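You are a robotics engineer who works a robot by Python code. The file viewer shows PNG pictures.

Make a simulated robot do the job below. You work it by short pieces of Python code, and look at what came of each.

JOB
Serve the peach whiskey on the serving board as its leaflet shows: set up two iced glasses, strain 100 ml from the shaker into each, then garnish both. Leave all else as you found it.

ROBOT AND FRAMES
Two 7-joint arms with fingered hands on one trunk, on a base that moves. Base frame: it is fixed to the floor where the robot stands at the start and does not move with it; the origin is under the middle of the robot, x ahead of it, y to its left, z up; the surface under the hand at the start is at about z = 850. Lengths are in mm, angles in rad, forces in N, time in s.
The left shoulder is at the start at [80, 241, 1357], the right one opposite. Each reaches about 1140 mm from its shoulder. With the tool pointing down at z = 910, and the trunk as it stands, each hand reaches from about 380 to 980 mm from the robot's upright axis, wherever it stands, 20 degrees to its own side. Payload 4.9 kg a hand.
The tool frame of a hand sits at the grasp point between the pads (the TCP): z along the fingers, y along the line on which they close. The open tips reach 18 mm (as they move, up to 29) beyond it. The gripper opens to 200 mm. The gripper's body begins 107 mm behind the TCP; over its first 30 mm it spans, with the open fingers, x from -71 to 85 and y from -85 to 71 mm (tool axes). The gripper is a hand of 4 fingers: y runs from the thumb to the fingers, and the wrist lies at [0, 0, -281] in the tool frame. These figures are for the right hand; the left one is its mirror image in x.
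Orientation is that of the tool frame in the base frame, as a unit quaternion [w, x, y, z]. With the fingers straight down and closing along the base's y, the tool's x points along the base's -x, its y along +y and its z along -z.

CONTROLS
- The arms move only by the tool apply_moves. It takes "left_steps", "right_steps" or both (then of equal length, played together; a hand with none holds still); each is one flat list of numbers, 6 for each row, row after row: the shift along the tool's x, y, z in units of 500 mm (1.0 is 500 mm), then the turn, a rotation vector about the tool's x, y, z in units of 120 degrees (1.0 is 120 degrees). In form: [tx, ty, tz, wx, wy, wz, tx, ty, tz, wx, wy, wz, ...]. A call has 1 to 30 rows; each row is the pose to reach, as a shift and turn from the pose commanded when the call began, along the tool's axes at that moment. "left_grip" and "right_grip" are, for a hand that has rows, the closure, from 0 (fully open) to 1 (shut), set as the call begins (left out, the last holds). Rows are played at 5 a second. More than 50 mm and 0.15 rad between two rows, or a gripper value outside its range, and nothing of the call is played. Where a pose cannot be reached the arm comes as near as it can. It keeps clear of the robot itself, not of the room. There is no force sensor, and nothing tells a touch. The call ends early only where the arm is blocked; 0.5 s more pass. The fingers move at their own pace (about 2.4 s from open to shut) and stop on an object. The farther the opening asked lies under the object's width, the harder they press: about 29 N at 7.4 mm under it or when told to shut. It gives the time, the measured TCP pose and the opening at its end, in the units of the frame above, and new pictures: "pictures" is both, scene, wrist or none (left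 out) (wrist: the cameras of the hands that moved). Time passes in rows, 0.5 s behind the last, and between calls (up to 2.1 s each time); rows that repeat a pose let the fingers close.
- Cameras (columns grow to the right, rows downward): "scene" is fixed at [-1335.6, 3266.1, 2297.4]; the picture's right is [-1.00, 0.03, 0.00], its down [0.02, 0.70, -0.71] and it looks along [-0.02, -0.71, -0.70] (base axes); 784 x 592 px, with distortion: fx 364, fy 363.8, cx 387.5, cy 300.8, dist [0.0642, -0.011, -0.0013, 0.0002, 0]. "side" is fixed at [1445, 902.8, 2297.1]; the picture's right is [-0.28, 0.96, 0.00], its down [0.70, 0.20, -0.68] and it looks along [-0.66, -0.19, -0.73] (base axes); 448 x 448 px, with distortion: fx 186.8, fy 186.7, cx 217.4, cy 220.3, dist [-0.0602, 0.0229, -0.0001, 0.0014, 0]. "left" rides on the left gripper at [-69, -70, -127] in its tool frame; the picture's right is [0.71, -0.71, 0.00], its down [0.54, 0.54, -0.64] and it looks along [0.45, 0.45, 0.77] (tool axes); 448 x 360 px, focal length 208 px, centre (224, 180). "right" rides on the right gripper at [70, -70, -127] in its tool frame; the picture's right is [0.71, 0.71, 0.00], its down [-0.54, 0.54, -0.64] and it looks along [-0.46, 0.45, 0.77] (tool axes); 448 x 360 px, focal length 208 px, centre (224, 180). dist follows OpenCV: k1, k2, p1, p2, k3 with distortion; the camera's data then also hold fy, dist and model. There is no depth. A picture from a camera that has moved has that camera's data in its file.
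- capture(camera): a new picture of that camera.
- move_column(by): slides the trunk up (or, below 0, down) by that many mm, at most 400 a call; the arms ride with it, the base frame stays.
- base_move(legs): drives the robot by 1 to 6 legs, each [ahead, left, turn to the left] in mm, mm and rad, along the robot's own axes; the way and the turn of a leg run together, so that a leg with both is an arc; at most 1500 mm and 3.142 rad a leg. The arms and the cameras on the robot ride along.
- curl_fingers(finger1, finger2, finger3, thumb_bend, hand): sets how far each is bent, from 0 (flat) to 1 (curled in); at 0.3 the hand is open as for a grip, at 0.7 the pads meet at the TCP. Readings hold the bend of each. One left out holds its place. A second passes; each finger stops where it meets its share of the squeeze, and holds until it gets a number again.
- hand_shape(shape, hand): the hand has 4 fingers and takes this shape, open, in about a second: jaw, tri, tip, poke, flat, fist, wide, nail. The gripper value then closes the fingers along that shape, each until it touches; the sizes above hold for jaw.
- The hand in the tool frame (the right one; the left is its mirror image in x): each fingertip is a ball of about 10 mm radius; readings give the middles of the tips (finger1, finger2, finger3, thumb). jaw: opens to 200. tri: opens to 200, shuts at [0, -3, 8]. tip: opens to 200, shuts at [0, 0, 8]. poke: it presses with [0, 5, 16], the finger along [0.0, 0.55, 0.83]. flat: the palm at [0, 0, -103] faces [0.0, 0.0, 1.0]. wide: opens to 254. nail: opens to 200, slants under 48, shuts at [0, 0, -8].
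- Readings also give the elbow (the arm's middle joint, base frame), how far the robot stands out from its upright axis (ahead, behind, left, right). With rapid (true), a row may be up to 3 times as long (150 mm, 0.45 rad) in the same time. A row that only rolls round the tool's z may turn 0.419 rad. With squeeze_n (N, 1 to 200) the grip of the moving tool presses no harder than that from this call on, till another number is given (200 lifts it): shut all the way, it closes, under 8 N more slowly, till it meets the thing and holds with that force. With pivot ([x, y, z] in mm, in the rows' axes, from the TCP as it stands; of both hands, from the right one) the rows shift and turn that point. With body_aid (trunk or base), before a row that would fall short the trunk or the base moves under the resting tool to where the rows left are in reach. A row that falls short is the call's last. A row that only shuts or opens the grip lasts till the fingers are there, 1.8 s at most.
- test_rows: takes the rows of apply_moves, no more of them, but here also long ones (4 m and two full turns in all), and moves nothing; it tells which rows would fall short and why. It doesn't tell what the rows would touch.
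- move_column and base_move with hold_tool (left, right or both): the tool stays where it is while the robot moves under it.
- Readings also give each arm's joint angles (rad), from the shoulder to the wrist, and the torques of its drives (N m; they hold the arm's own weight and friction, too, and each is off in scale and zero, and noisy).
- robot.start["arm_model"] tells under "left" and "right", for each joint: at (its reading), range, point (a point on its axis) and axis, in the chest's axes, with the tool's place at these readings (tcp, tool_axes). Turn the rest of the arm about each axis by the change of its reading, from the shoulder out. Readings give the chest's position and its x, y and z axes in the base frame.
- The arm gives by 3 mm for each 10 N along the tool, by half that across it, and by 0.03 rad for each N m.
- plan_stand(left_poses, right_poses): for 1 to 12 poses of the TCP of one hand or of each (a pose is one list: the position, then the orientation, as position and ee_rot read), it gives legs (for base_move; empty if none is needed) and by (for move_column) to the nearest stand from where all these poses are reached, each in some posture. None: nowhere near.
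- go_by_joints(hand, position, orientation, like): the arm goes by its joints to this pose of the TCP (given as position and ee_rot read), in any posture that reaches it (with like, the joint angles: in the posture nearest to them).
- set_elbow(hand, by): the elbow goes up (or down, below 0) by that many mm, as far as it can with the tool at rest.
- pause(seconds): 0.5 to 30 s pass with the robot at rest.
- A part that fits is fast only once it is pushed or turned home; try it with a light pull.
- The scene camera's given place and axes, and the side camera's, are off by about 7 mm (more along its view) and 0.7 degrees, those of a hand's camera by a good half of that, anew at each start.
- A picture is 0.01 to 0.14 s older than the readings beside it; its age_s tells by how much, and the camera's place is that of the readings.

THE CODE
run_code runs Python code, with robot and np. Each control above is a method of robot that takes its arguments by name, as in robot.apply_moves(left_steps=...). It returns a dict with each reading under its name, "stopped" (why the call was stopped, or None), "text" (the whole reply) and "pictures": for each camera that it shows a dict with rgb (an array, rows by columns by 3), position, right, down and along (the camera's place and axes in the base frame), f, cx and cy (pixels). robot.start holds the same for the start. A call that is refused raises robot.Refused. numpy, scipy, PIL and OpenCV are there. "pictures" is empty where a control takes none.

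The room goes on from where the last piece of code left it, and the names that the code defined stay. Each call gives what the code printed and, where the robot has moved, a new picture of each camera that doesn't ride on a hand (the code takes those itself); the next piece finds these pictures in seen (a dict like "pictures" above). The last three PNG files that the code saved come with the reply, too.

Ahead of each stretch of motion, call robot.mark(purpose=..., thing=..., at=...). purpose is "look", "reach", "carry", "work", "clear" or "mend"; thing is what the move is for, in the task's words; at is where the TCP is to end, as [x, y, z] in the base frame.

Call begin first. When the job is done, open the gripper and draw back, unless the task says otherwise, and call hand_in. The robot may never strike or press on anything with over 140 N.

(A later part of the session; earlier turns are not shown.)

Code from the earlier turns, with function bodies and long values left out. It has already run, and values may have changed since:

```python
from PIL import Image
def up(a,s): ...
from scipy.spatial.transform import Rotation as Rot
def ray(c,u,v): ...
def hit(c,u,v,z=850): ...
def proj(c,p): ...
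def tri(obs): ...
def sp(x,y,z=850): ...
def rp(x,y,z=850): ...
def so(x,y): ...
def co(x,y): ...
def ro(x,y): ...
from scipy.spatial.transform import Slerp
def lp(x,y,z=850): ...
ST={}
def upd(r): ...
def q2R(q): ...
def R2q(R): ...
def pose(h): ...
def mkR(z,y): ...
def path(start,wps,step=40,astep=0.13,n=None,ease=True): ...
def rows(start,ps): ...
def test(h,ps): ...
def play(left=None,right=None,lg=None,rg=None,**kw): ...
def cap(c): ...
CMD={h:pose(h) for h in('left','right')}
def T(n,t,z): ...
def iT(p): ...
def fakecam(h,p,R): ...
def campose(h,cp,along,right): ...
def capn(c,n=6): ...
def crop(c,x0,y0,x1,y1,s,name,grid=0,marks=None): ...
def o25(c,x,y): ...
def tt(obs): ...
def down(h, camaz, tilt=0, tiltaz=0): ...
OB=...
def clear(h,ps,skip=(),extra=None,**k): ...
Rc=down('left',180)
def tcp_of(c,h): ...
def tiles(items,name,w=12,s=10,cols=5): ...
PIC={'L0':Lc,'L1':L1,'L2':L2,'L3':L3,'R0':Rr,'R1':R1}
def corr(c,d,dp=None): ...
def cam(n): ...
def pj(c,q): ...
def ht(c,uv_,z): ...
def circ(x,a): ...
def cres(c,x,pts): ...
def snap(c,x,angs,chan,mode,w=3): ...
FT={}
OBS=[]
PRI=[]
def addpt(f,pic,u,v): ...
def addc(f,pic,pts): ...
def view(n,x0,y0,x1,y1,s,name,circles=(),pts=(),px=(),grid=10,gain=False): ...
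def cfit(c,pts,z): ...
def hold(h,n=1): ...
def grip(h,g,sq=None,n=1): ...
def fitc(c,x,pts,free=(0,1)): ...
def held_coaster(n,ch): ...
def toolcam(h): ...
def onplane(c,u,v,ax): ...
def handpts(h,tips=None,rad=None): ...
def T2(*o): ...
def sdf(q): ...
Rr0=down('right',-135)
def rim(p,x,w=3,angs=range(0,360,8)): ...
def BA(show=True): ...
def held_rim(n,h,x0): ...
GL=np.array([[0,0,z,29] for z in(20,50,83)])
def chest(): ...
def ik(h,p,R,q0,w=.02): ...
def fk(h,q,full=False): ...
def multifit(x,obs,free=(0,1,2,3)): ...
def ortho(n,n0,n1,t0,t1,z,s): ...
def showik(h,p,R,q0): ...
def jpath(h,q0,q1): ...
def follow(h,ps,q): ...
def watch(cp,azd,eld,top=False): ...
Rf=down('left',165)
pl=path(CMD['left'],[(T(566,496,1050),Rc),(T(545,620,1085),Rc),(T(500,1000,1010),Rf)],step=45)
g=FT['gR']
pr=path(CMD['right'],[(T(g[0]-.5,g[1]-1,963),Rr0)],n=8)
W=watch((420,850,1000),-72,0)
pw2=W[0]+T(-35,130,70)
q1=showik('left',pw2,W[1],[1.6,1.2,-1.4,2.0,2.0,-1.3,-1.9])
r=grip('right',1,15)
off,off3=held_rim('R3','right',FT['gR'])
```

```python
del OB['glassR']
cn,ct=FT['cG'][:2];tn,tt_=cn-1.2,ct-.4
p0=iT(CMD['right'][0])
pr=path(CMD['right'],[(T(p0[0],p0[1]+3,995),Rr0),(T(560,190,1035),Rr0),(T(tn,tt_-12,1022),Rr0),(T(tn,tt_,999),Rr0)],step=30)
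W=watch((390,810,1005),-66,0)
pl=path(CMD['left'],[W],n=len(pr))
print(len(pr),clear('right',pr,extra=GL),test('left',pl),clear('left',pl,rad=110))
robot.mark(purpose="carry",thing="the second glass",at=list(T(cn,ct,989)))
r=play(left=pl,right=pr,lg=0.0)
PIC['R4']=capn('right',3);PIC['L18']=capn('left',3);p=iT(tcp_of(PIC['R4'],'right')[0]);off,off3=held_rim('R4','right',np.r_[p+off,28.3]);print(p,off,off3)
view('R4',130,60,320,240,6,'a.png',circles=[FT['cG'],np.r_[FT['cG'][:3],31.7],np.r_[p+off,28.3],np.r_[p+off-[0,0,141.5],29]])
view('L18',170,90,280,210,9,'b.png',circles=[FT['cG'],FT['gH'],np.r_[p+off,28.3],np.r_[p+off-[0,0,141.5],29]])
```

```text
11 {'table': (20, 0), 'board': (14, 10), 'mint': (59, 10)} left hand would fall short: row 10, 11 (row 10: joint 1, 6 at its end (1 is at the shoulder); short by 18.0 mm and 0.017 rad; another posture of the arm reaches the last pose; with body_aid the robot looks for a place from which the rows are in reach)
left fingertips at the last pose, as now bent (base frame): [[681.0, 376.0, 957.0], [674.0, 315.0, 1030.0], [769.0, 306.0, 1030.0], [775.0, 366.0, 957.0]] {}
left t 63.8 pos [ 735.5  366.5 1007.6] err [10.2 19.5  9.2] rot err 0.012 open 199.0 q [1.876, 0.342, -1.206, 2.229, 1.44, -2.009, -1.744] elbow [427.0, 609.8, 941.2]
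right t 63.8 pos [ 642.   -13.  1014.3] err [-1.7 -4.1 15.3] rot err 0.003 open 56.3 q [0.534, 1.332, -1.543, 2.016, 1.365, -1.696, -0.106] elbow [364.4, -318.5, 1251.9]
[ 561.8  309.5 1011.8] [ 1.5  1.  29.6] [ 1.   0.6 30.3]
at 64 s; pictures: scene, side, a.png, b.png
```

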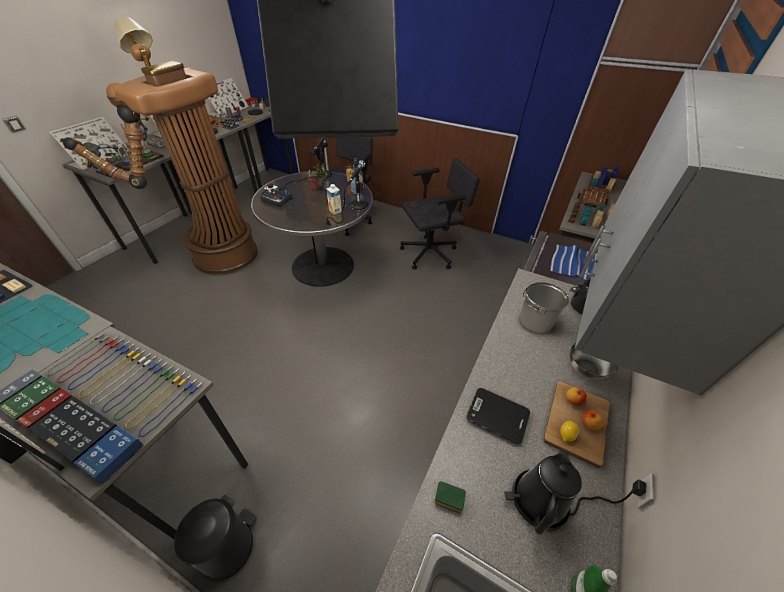

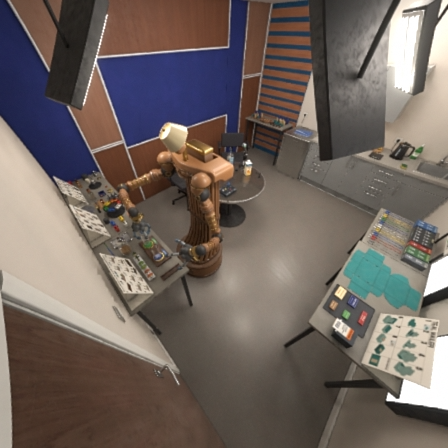

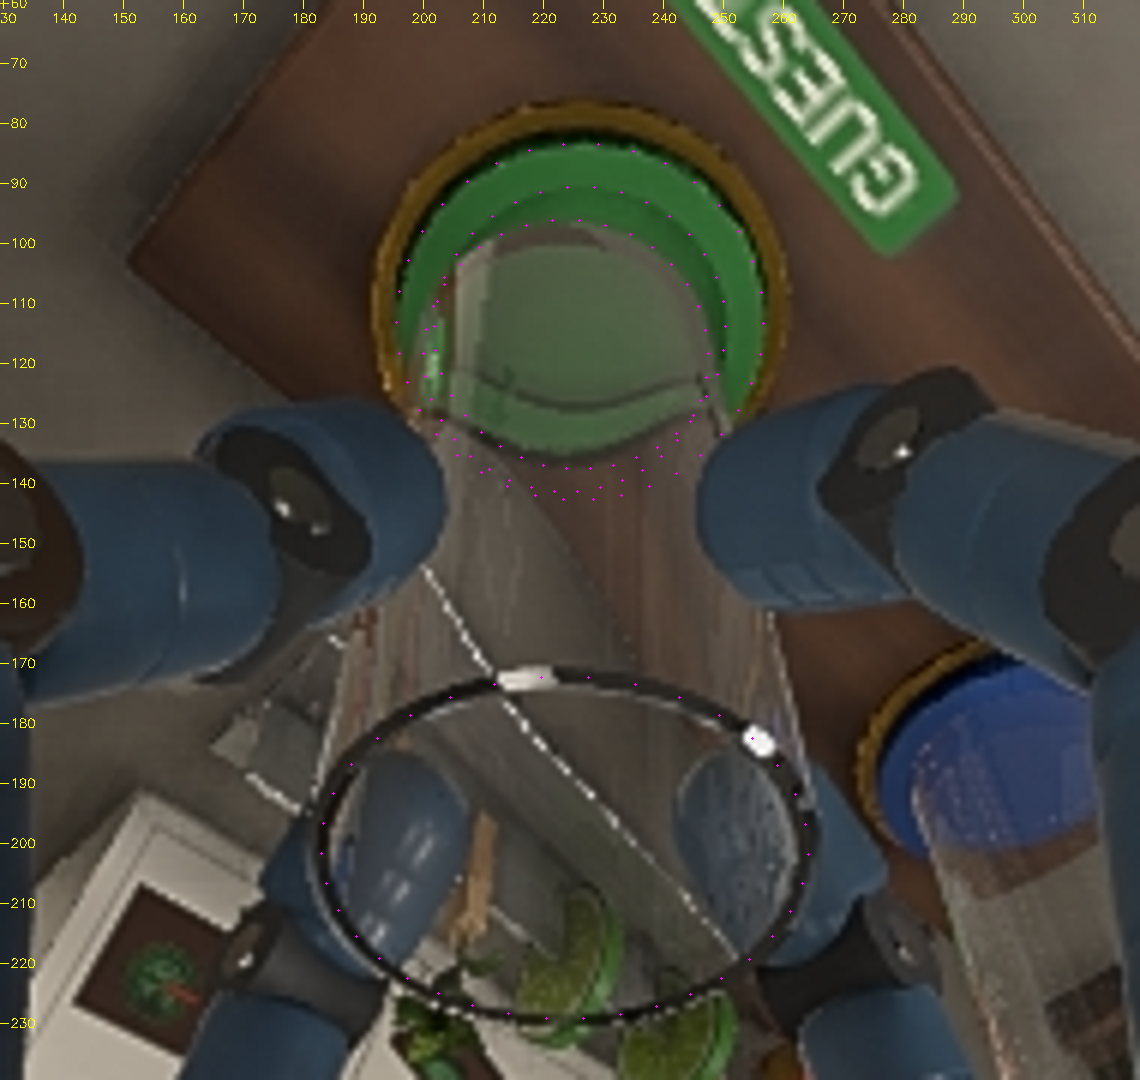

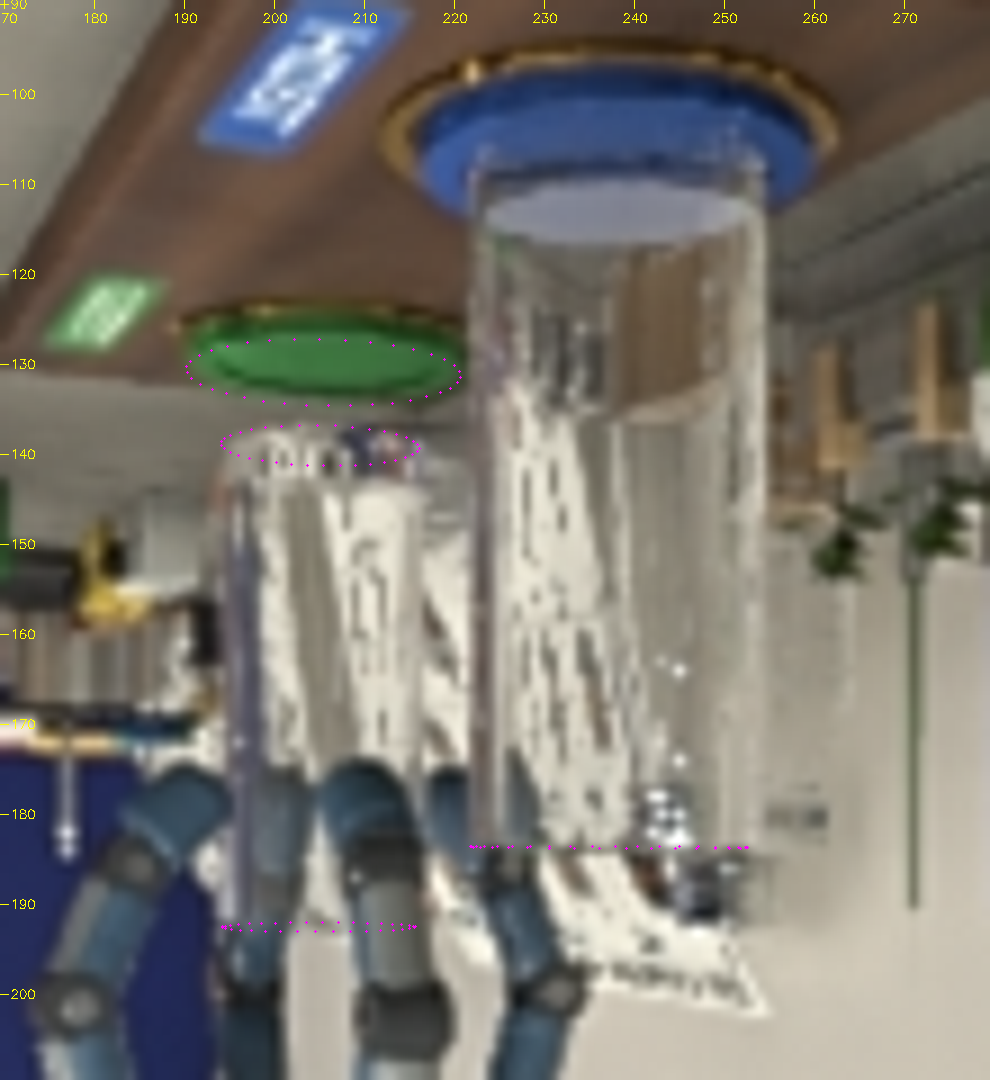

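```python
print(r['text'][:500]);print([np.round(iT(x[0]),1) for x in pr[-3:]],iT(ST['right_position']))
print(robot.capture(camera='right').keys())
_play=play
def play(left=None,right=None,lg=None,rg=None,check=True,**kw):
    if check:
        for h,v in(('left',left),('right',right)):
            if v and len(v)>3 and 'pivot' not in kw:
                tx=test(h,v)
                if not tx.startswith('every row'): raise RuntimeError(tx)
    r=_play(left,right,lg,rg,**kw)
    if 'short' in r['text'] or 'not played' in r['text']: print('!!',r['text'][:400])
    return r
```

```text
time: 63.8
left_position: [735.5, 366.5, 1007.6]
left_ee_rot: [0.398, 0.817, -0.395, 0.137]
left_opening: 199.0
left_shape: jaw
left_bend: [0.3, 0.3, 0.3, 0.29]
left_fingertips: [[-110.7, 0.3, 7.9], [0.2, 109.5, 8.4], [109.7, 0.0, 7.6], [0.6, -108.6, 7.3]]
left_joint angles: [1.876, 0.342, -1.206, 2.229, 1.44, -2.009, -1.744]
left_joint torques: [-1.04, 6.91, 6.4, 7.72, 0.61, 1.25, 0.3]
left_elbow: [427.0, 609.8, 941.2]
left hand out of reach, approached as far as the arm can: row 10 (row 10: jo
[array([ 561.8,  292.7, 1025.1]), array([ 561.9,  309.2, 1012.4]), array([561.9, 314.1, 999. ])] [ 562.5  309.7 1014.3]
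dict_keys(['stopped', 'text', 'taken', 'pictures'])
at 64 s; pictures: none, as the robot has not moved
```

```python
CMD['right']=pr[9];CMD['left']=pose('left')
r=play(right=path(CMD['right'],[(T(561.8,313.5,1000),Rr0),(T(561.8,313.5,986.2),Rr0)],n=5))
robot.mark(purpose="clear",thing="the second glass",at=list(T(cn,ct,1070)))
r=grip('right',0.45)
PIC['R5']=capn('right',3);PIC['L19']=capn('left',4);print(iT(tcp_of(PIC['R5'],'right')[0]))
x=np.array([cn,ct,1017,28.3]);c=cam('R5');FT['gG']=fitc(c,x,rim(c,x,4),(0,1,2));print(FT['gG'])
view('R5',130,60,320,240,6,'a.png',circles=[FT['cG'],FT['gG']])
view('L19',170,90,280,210,9,'b.png',circles=[FT['gH'],FT['gG']])
```

```text
right t 65.1 pos [644.3  -7.9 989.4] err [1.  1.5 3.2] rot err 0.004 open 56.2 q [0.531, 1.3, -1.578, 2.002, 1.319, -1.674, -0.113] elbow [364.5, -316.7, 1237.6]
right t 66.7 pos [642.9  -7.9 986.2] err [-0.4  1.5  0. ] rot err 0.004 open 109.6 q [0.531, 1.299, -1.581, 2.002, 1.316, -1.672, -0.112] elbow [364.1, -315.2, 1236.6]
[560.9 314.3 984.1]
[ 562.1  315.  1018.    28.3]
at 67 s; pictures: scene, side, a.png, b.png
```

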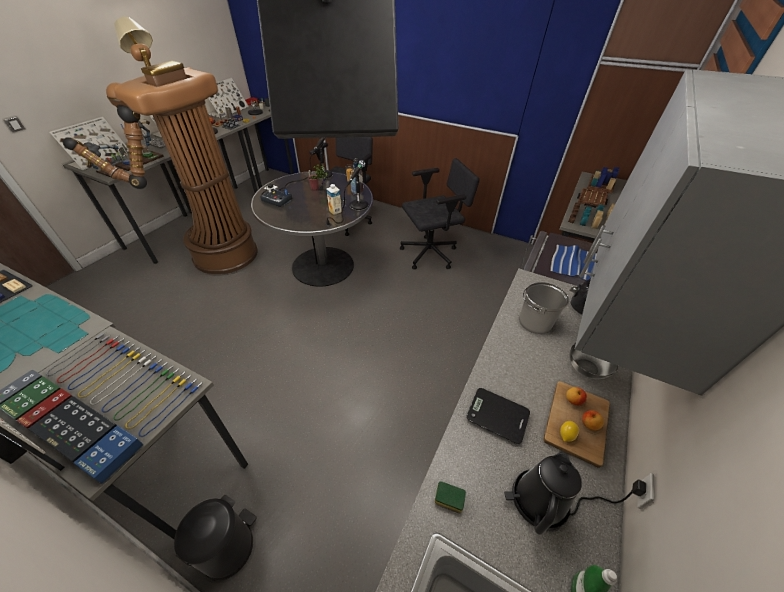

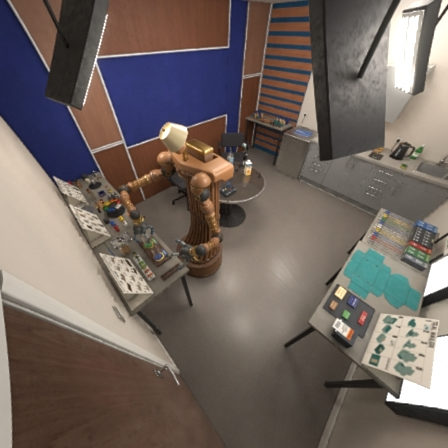

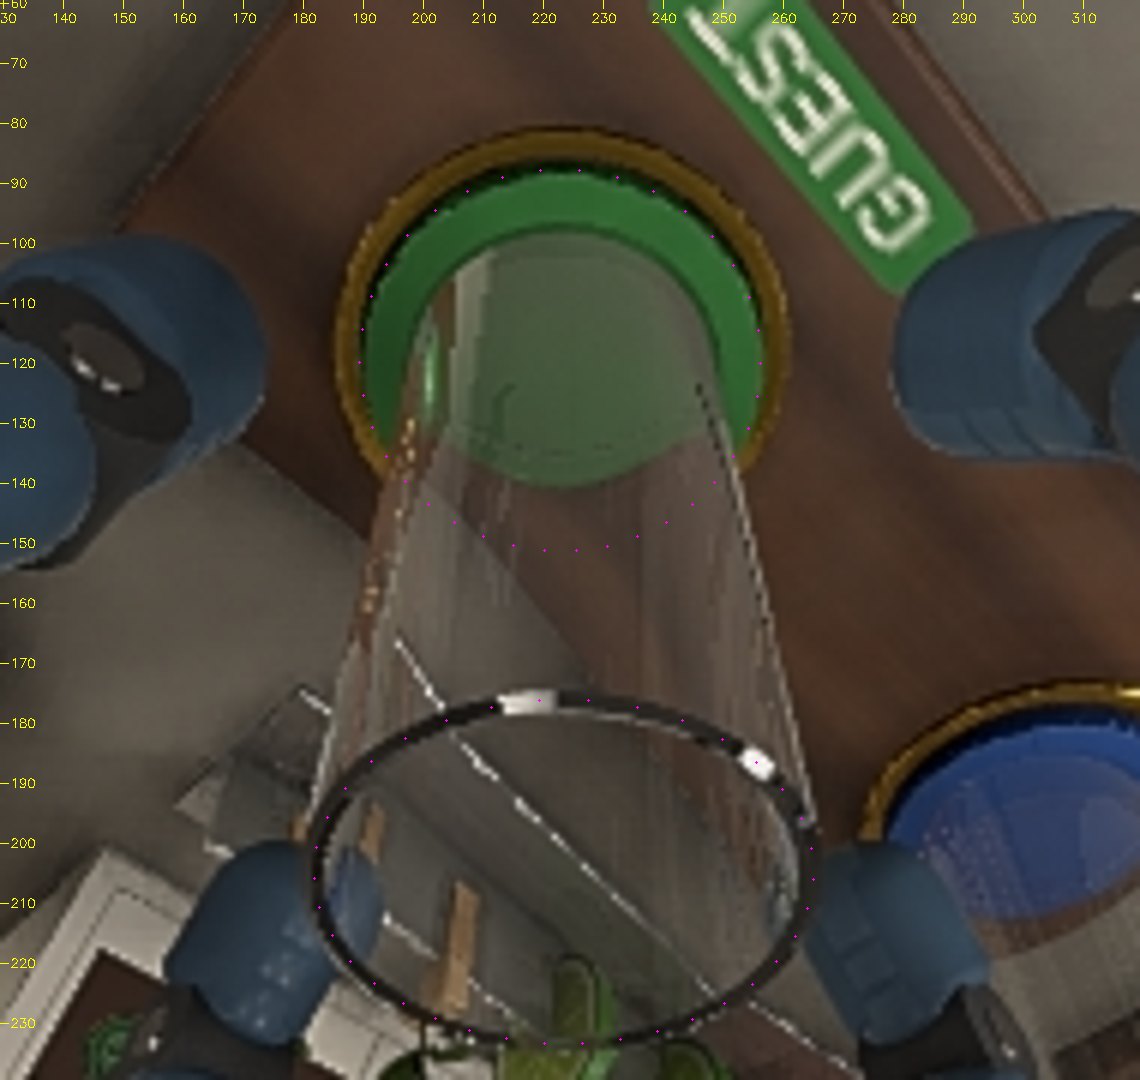

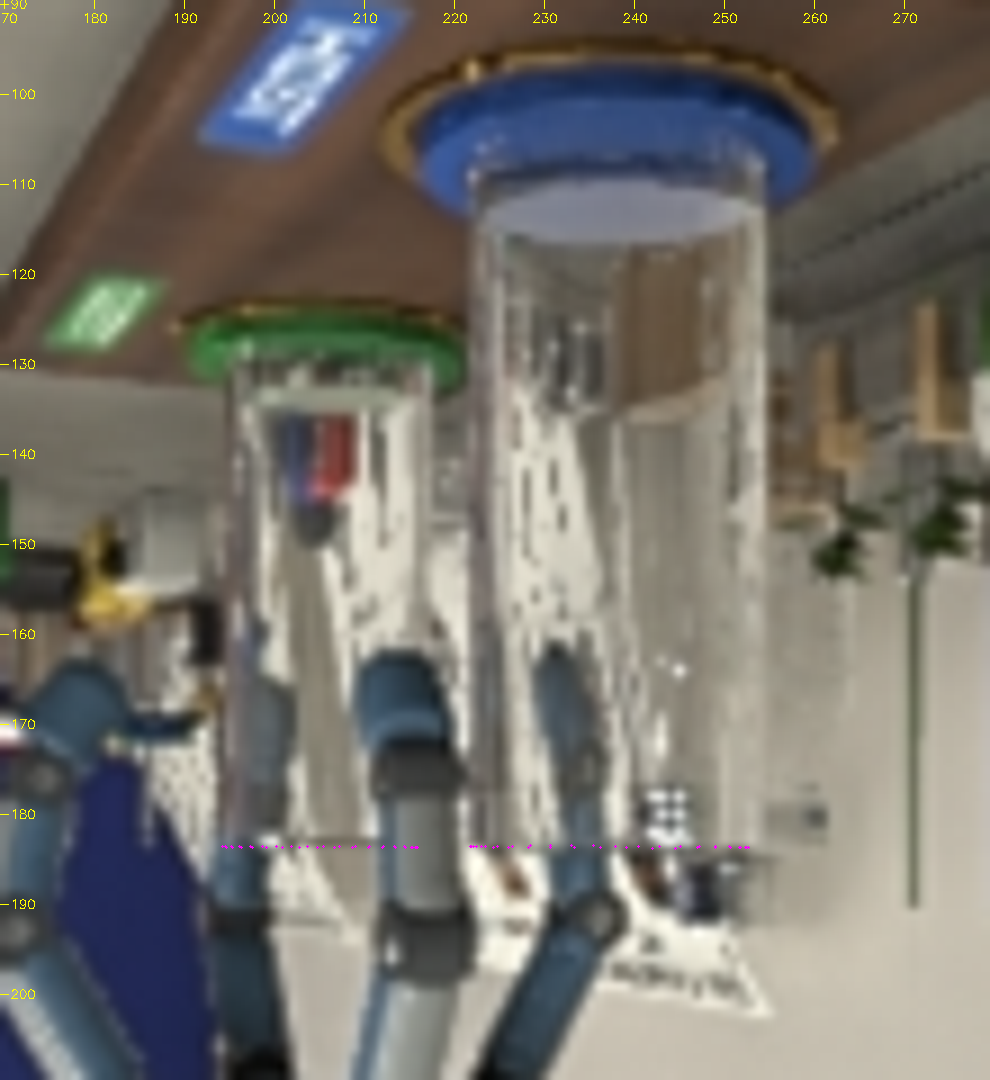

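```python
addc('gH','L16',rim('L16',FT['gH']));addc('gG','R5',rim('R5',FT['gG']))
addc('cG','R4',snap(cam('R4'),FT['cG'],list(range(125,190,8))+list(range(260,330,8)),[-.5,1,-.5],'fall',3))
addc('cG','R5',snap(cam('R5'),FT['cG'],list(range(125,190,8))+list(range(260,330,8)),[-.5,1,-.5],'fall',3))
OBS[:]=[o for o in OBS if not(o[1]=='cH' and o[2]=='L11')]
PRI.append(lambda F:[(F['gH'][2]-F['gG'][2])/.3,(F['gH'][3]-F['gL'][3])/.1,(F['gG'][3]-F['gL'][3])/.1])
BA()
OB['glassG']=(*FT['gG'][:2],30,1017)
pr=path(CMD['right'],[(T(562,313,1050),Rr0),(T(585,220,1070),Rr0),(T(660,100,1030),Rr0),(T(688,85,955),Rr0)],step=42)
print(len(pr),clear('right',pr,rad=66))
robot.mark(purpose="reach",thing="an ice cube",at=list(T(688,67,880)))
r=play(right=pr)
PIC['R6']=capn('right',4)
view('R6',120,60,330,280,5,'a.png',gain=True)
Image.fromarray(np.hstack([ortho(p,640,830,20,160,880,4.5) for p in('R6','R2')])).save('b.png')
```

```text
blue L1 0.54; guest L12 0.57; cG R4 0.70; 
{'L': array([ 1.4, -0.3, -3.2,  6.2, -0.1,  1.9]), 'R': array([-0.7, -2.6, -6.6,  5.5,  0.6, -1. ])}
blue [511.8 689.9 873.1  39.9]; cG [563.1 314.5 879.4  39.9]; cH [565.1 495.  879.4  39.9]; g1 [813.1 641.4 938.4]; g2 [769.4 640.3 863.6]; gG [ 562.8  314.8 1017.3   28.3]; gH [ 565.1  494.4 1017.3   28.3]; gL [723.  719.  991.2  28.3]; gR [559.5  91.8 991.2  28.3]; ga [506.6 351.3 872.2]; gb [486.8 351.5 869.7]; gc [487.9 276.7 871.9]; green [610.9 689.9 873.1  39.8]; guest [562.7 314.5 872.8  43.6]; host [563.1 494.8 872.9  43.7]; st [467.2 666.1 861.9]; tc [437.5 774.4 849.5]; 
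11 {'mint': (54, 0), 'glassH': (59, 0), 'glassG': (25, 0), 'shaker': (28, 10)}
right t 69.8 pos [ 638.2 -269.4  954.6] err [-0.1  1.  -0.4] rot err 0.005 open 109.7 q [0.862, 1.347, -1.632, 1.747, 1.34, -1.55, -0.675] elbow [236.6, -382.7, 1255.2]
at 70 s; pictures: scene, side, a.png, b.png
```

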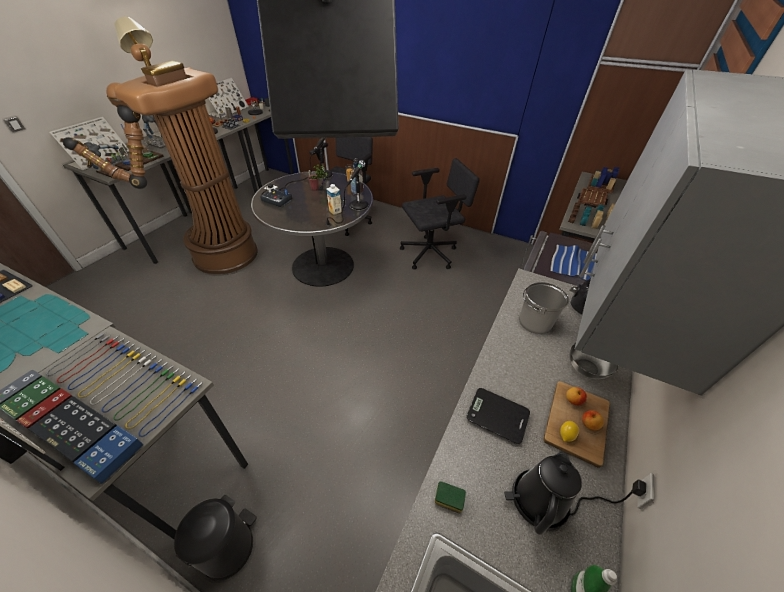

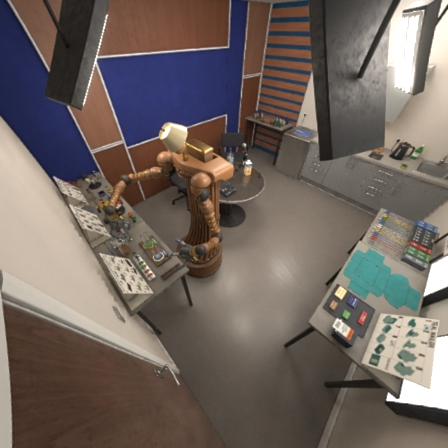

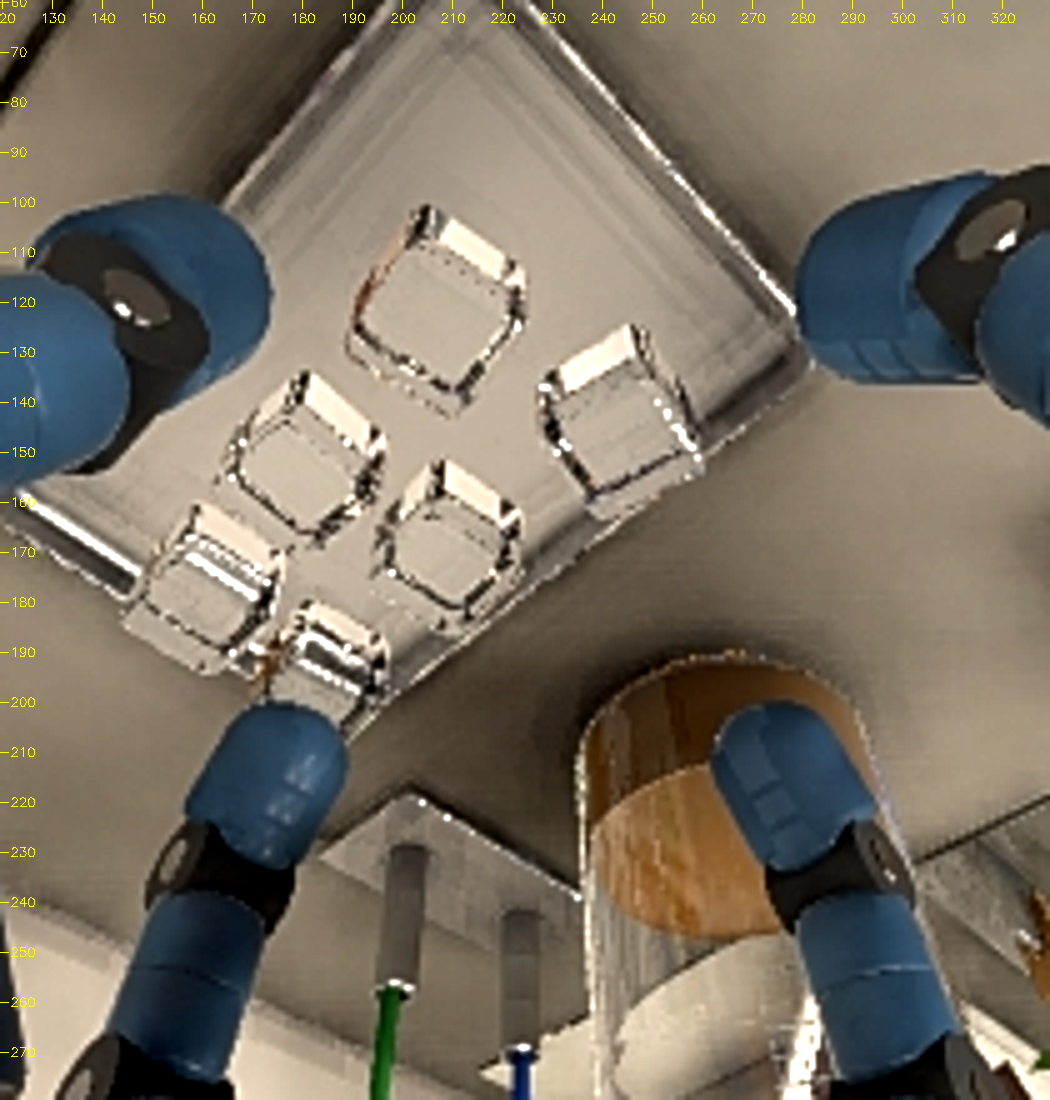

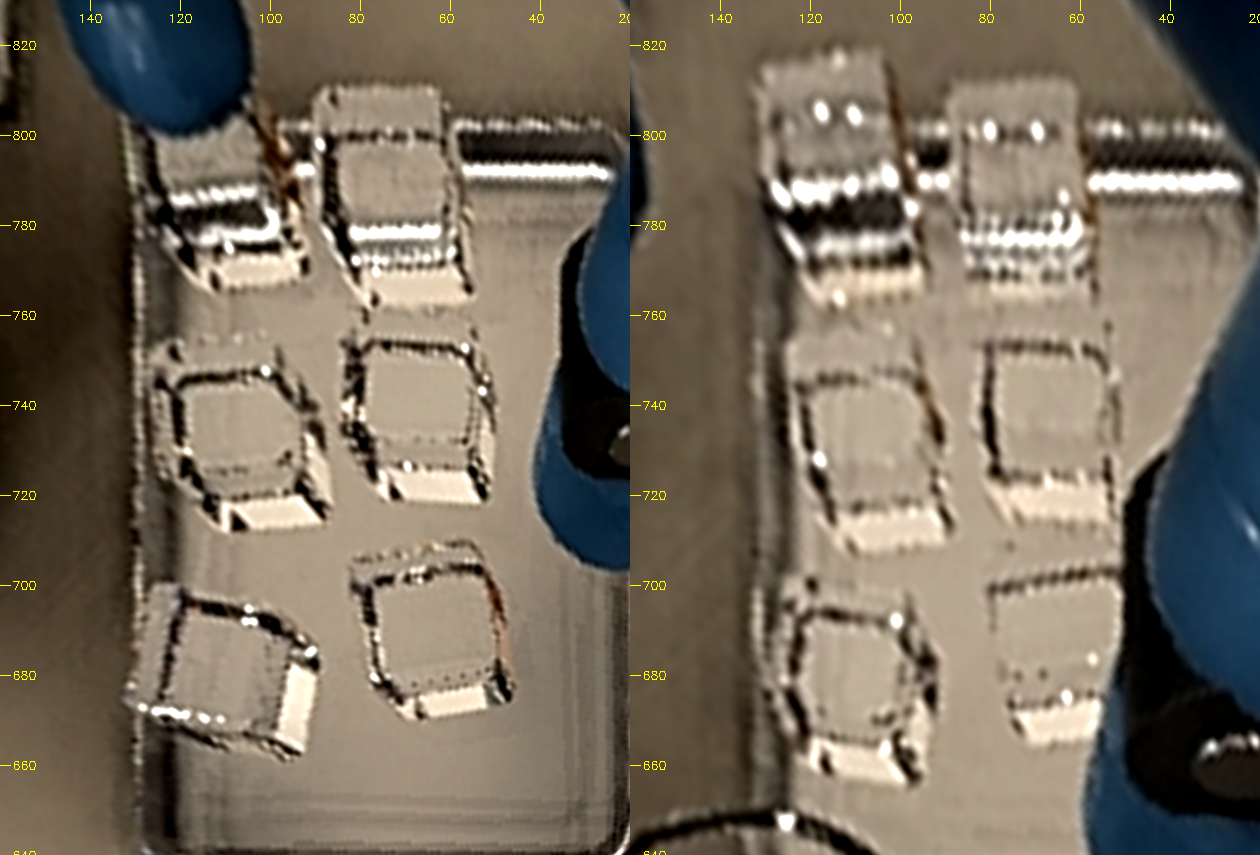

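```python
CU={'A':[693.3,66.5,7.6],'B':[683.5,116.5,-13],'C':[745,70,0],'D':[740,112,5],'E':[796,75,2],'F':[800,116,5]}
def cubeedges(n,t,yaw,s=27,z0=853):
    a=np.radians(yaw);M=np.array([[np.cos(a),-np.sin(a)],[np.sin(a),np.cos(a)]])
    b=[np.r_[M@(np.array(x)*s/2)+[n,t]] for x in((-1,-1),(1,-1),(1,1),(-1,1))]
    E=[]
    for i in range(4):
        j=(i+1)%4;E+=[(np.r_[b[i],z0],np.r_[b[j],z0]),(np.r_[b[i],z0+s],np.r_[b[j],z0+s]),(np.r_[b[i],z0],np.r_[b[i],z0+s])]
    return np.array([a+(b-a)*u for a,b in E for u in np.linspace(0,1,6)])
def cubeview(n,box,s,name,keys=None,**k):
    px=np.vstack([pj(cam(n),cubeedges(*CU[c],**k)) for c in(keys or CU)]);view(n,*box,s,name,px=px,gain=True)
cubeview('R6',(135,90,270,215),9,'a.png')
cubeview('R0',(160,130,260,200),12,'b.png')
```

```text
at 70 s; pictures: a.png, b.png
```

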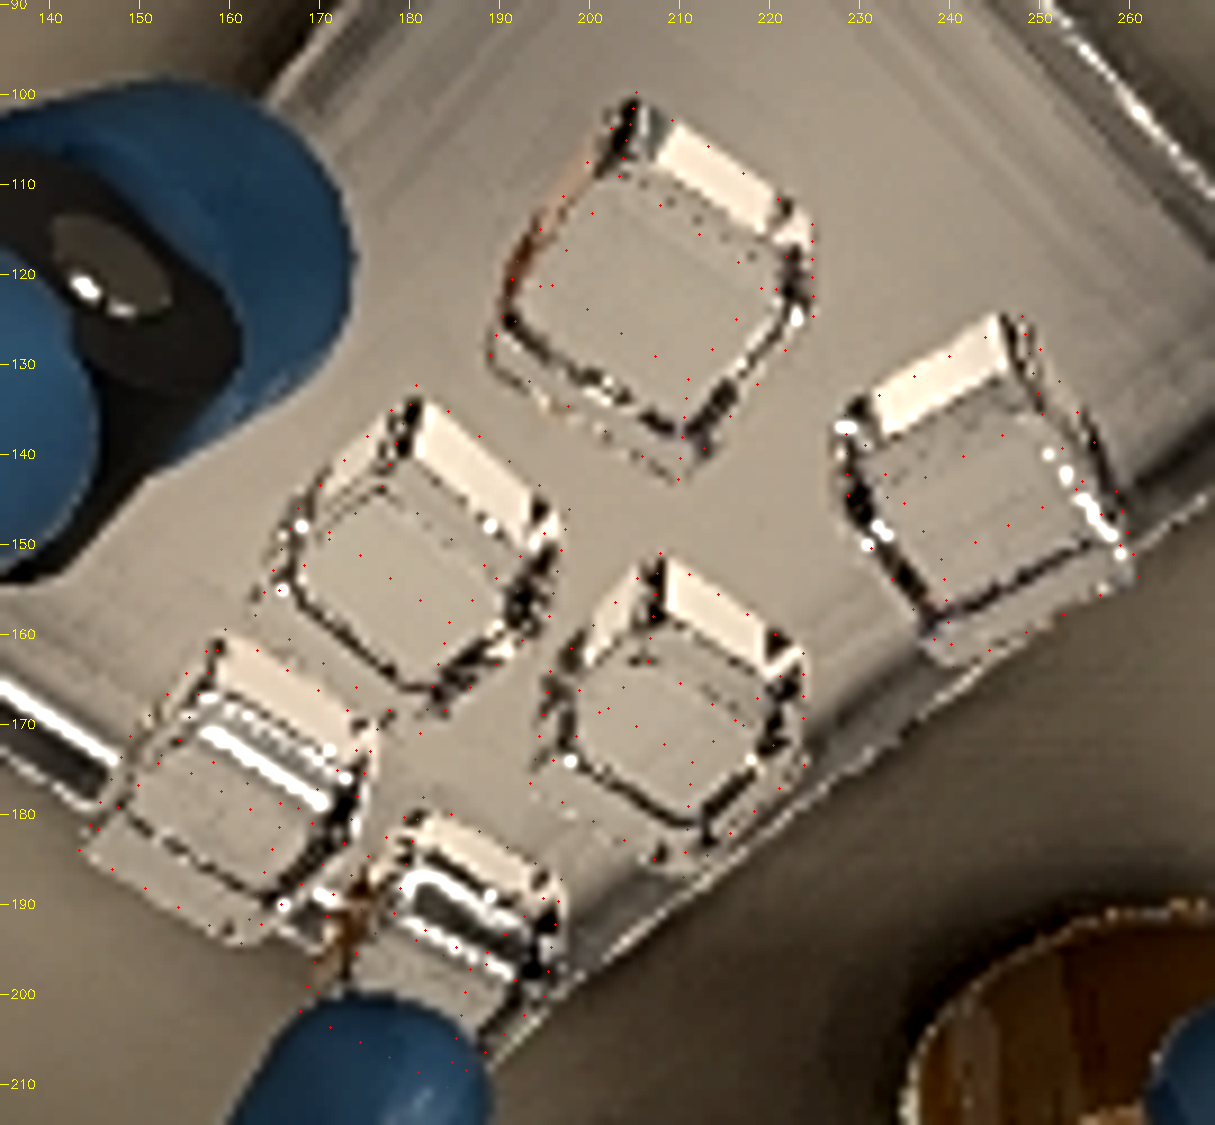

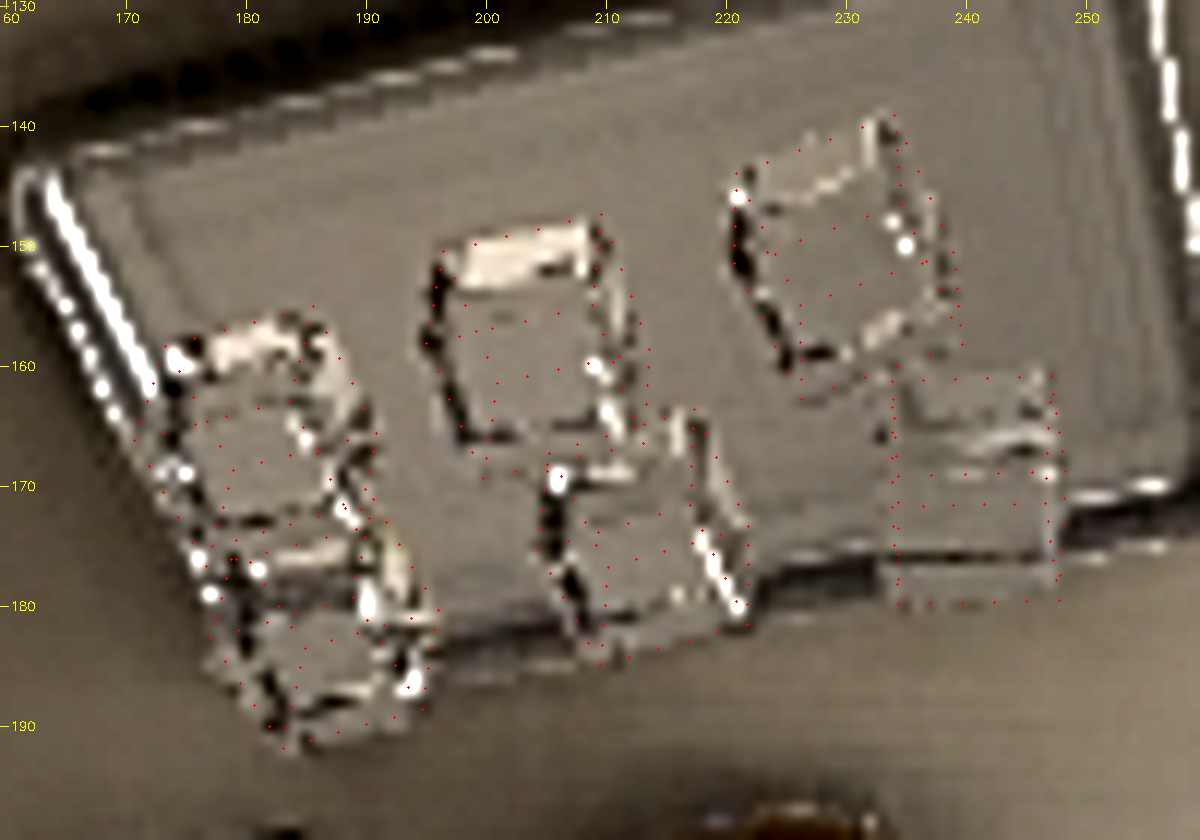

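```python
def bend(r): return float(0.3+0.4*(1-(r-10)/100))
def curl(h,**k):
    r=upd(robot.curl_fingers(hand=h,**k));print(r['time'],r['stopped'],r[h+'_bend'],r[h+'_fingertips']);return r
RB=np.array([-.7,.8,0])   # bias of the right hand (measured - commanded), table frame
def Tr(n,t,z): return T(*(np.array([n,t,z])-RB))
n,t,yaw=CU['A'];Ra=down('right',-135+yaw)
robot.mark(purpose="reach",thing="an ice cube",at=list(T(n,t,882.5)))
curl('right',finger1=bend(31),finger3=bend(27),finger2=bend(83),thumb_bend=bend(45))
pr=path(CMD['right'],[(Tr(n-1,t,910),Ra),(Tr(n-1,t,882.5),Ra)],step=20)
print(clear('right',pr))
r=play(right=pr,squeeze_n=10);print(r['right_fingertips'],iT(r['right_position']))
PIC['R7']=capn('right',2)
cubeview('R7',(130,90,320,240),6,'a.png')
```

```text
71.1 None [0.54, 0.4, 0.53, 0.56] [[48.6, 0.4, 11.1], [-0.3, 83.5, 8.1], [-49.9, -0.2, 11.6], [-0.5, -45.3, 8.7]]
{'shaker': (26, 0), 'table': (11, 4), 'leaflet2': (54, 4)}
right t 72.5 pos [ 632.3 -288.6  882.5] err [-0.7  1.   0. ] rot err 0.000 open 40.6 q [0.876, 1.285, -1.719, 1.676, 1.265, -1.456, -0.864] elbow [227.4, -372.1, 1226.9]
[[33.1, 0.1, 8.2], [-0.3, 83.5, 8.1], [-29.1, 0.5, 9.3], [-0.5, -45.3, 8.7]] [691.9  66.2 882.5]
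at 73 s; pictures: scene, side, a.png
```

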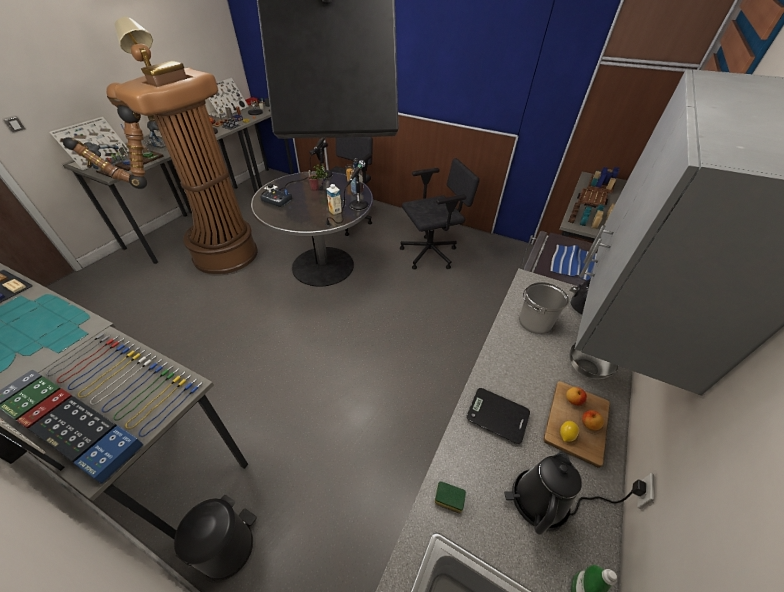

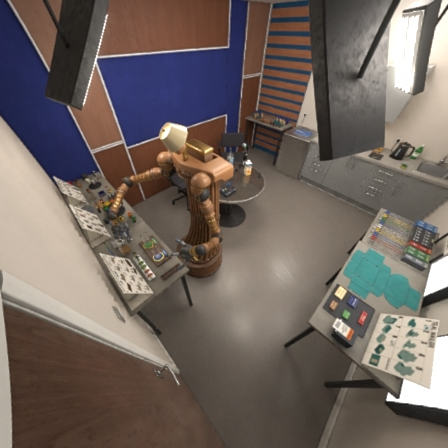

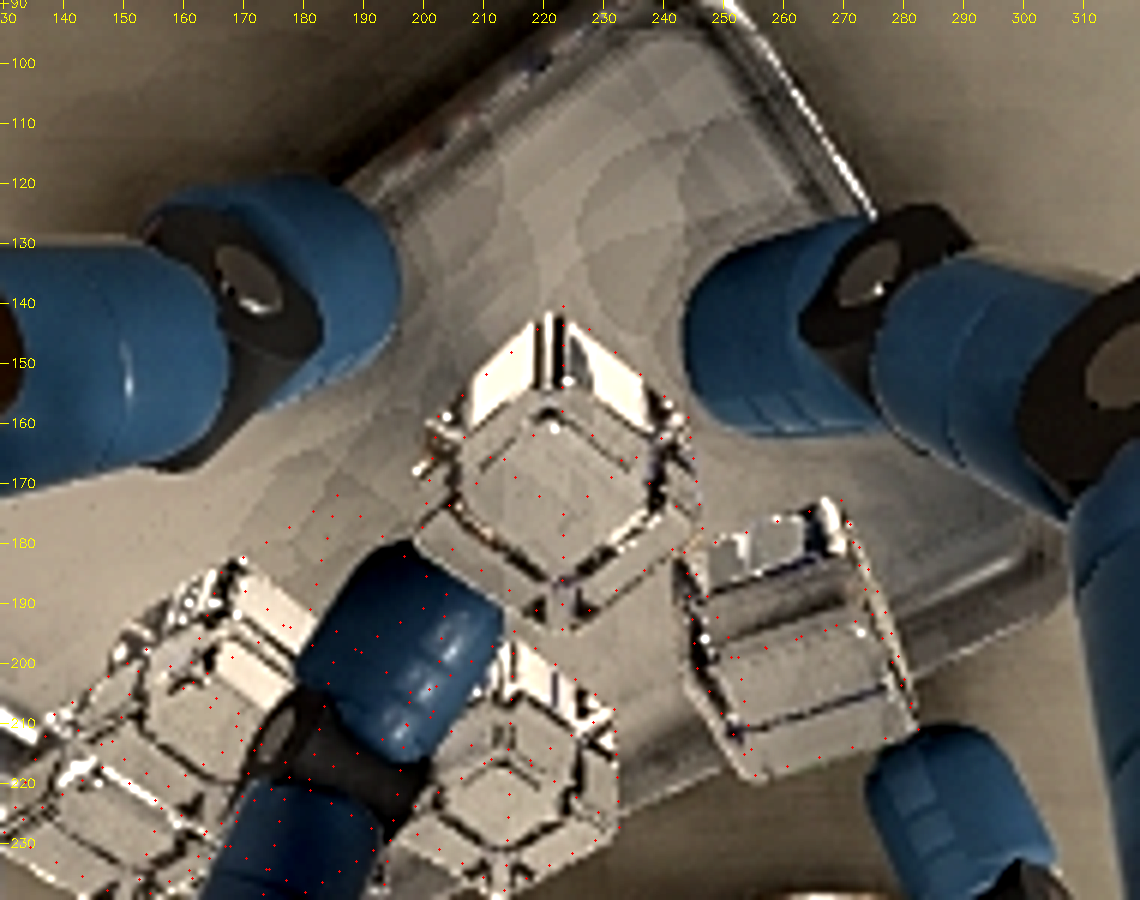

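```python
r=curl('right',finger1=0.75,finger3=0.75)
PIC['R8']=capn('right',2)
cubeview('R8',(110,110,300,270),6,'a.png',keys='ABDEF')
```

```text
73.8 None [0.63, 0.4, 0.65, 0.55] [[26.1, 0.4, 9.2], [-0.3, 83.5, 8.1], [-21.1, -0.1, 9.5], [-0.6, -46.1, 6.5]]
at 74 s; pictures: scene, side, a.png
```

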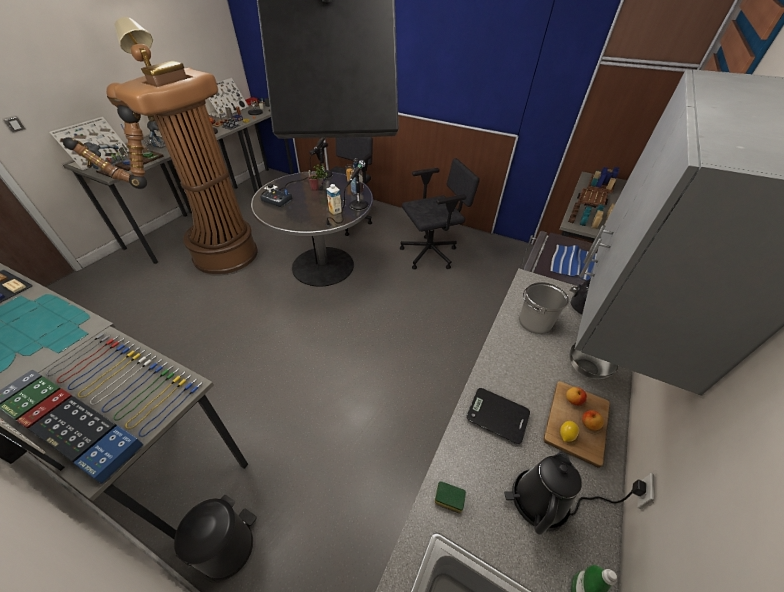

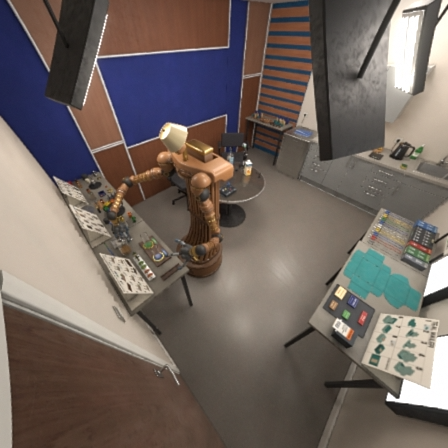

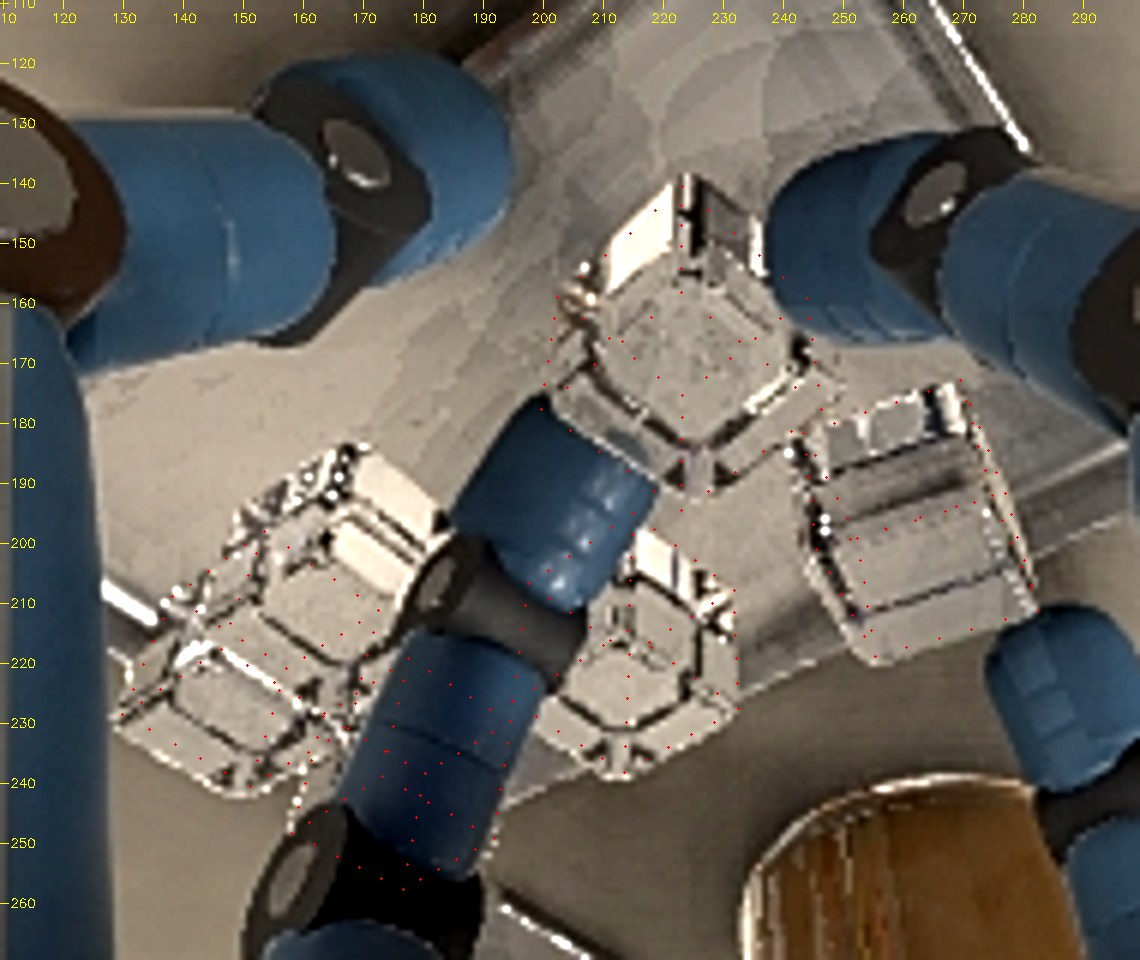

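```python
def carry_ice(gl,offt=(0,0),R=Rr0,sq=None):
    p0=iT(CMD['right'][0]);R0=CMD['right'][1];g=FT[gl];S_=Slerp([0,1],Rot.concatenate([R0,R]))
    tn,tt_=g[0]+3.5-offt[0],g[1]-offt[1]
    w=[(T(p0[0]-1,p0[1],p0[2]+28),R0),(T(p0[0]-35,min(p0[1],95)+5,1000),S_(.3)),(T(610,190,1080),S_(.8))]
    if gl=='gH':w.append((T(572,350,1092),R))
    w+=[(Tr(tn,tt_-12,1070),R),(Tr(tn,tt_,1040),R)]
    ps=path(CMD['right'],w,step=42)
    print(len(ps),clear('right',ps[:-1]))
    robot.mark(purpose="carry",thing="an ice cube",at=list(ps[-1][0]))
    return play(right=ps)
r=carry_ice('gG',(-2.5,0));print(r['right_fingertips'],iT(r['right_position']))
PIC['R9']=capn('right',2);PIC['L20']=capn('left',2)
view('R9',130,60,320,240,6,'a.png',circles=[FT['gG']],gain=True)
view('L20',170,120,280,220,9,'b.png')
```

```text
12 {'shaker': (41, 0), 'table': (36, 0), 'glassG': (24, 10)}
right t 77.4 pos [ 649.8  -11.8 1039.8] err [-0.4  1.  -0.2] rot err 0.003 open 36.4 q [0.52, 1.421, -1.546, 2.0, 1.442, -1.655, -0.094] elbow [371.3, -323.9, 1292.2]
[[25.4, -1.2, 11.1], [-0.3, 83.5, 8.1], [-21.6, 0.1, 10.1], [0.2, -44.3, 8.1]] [ 568.6  314.7 1039.8]
at 77 s; pictures: scene, side, a.png, b.png
```

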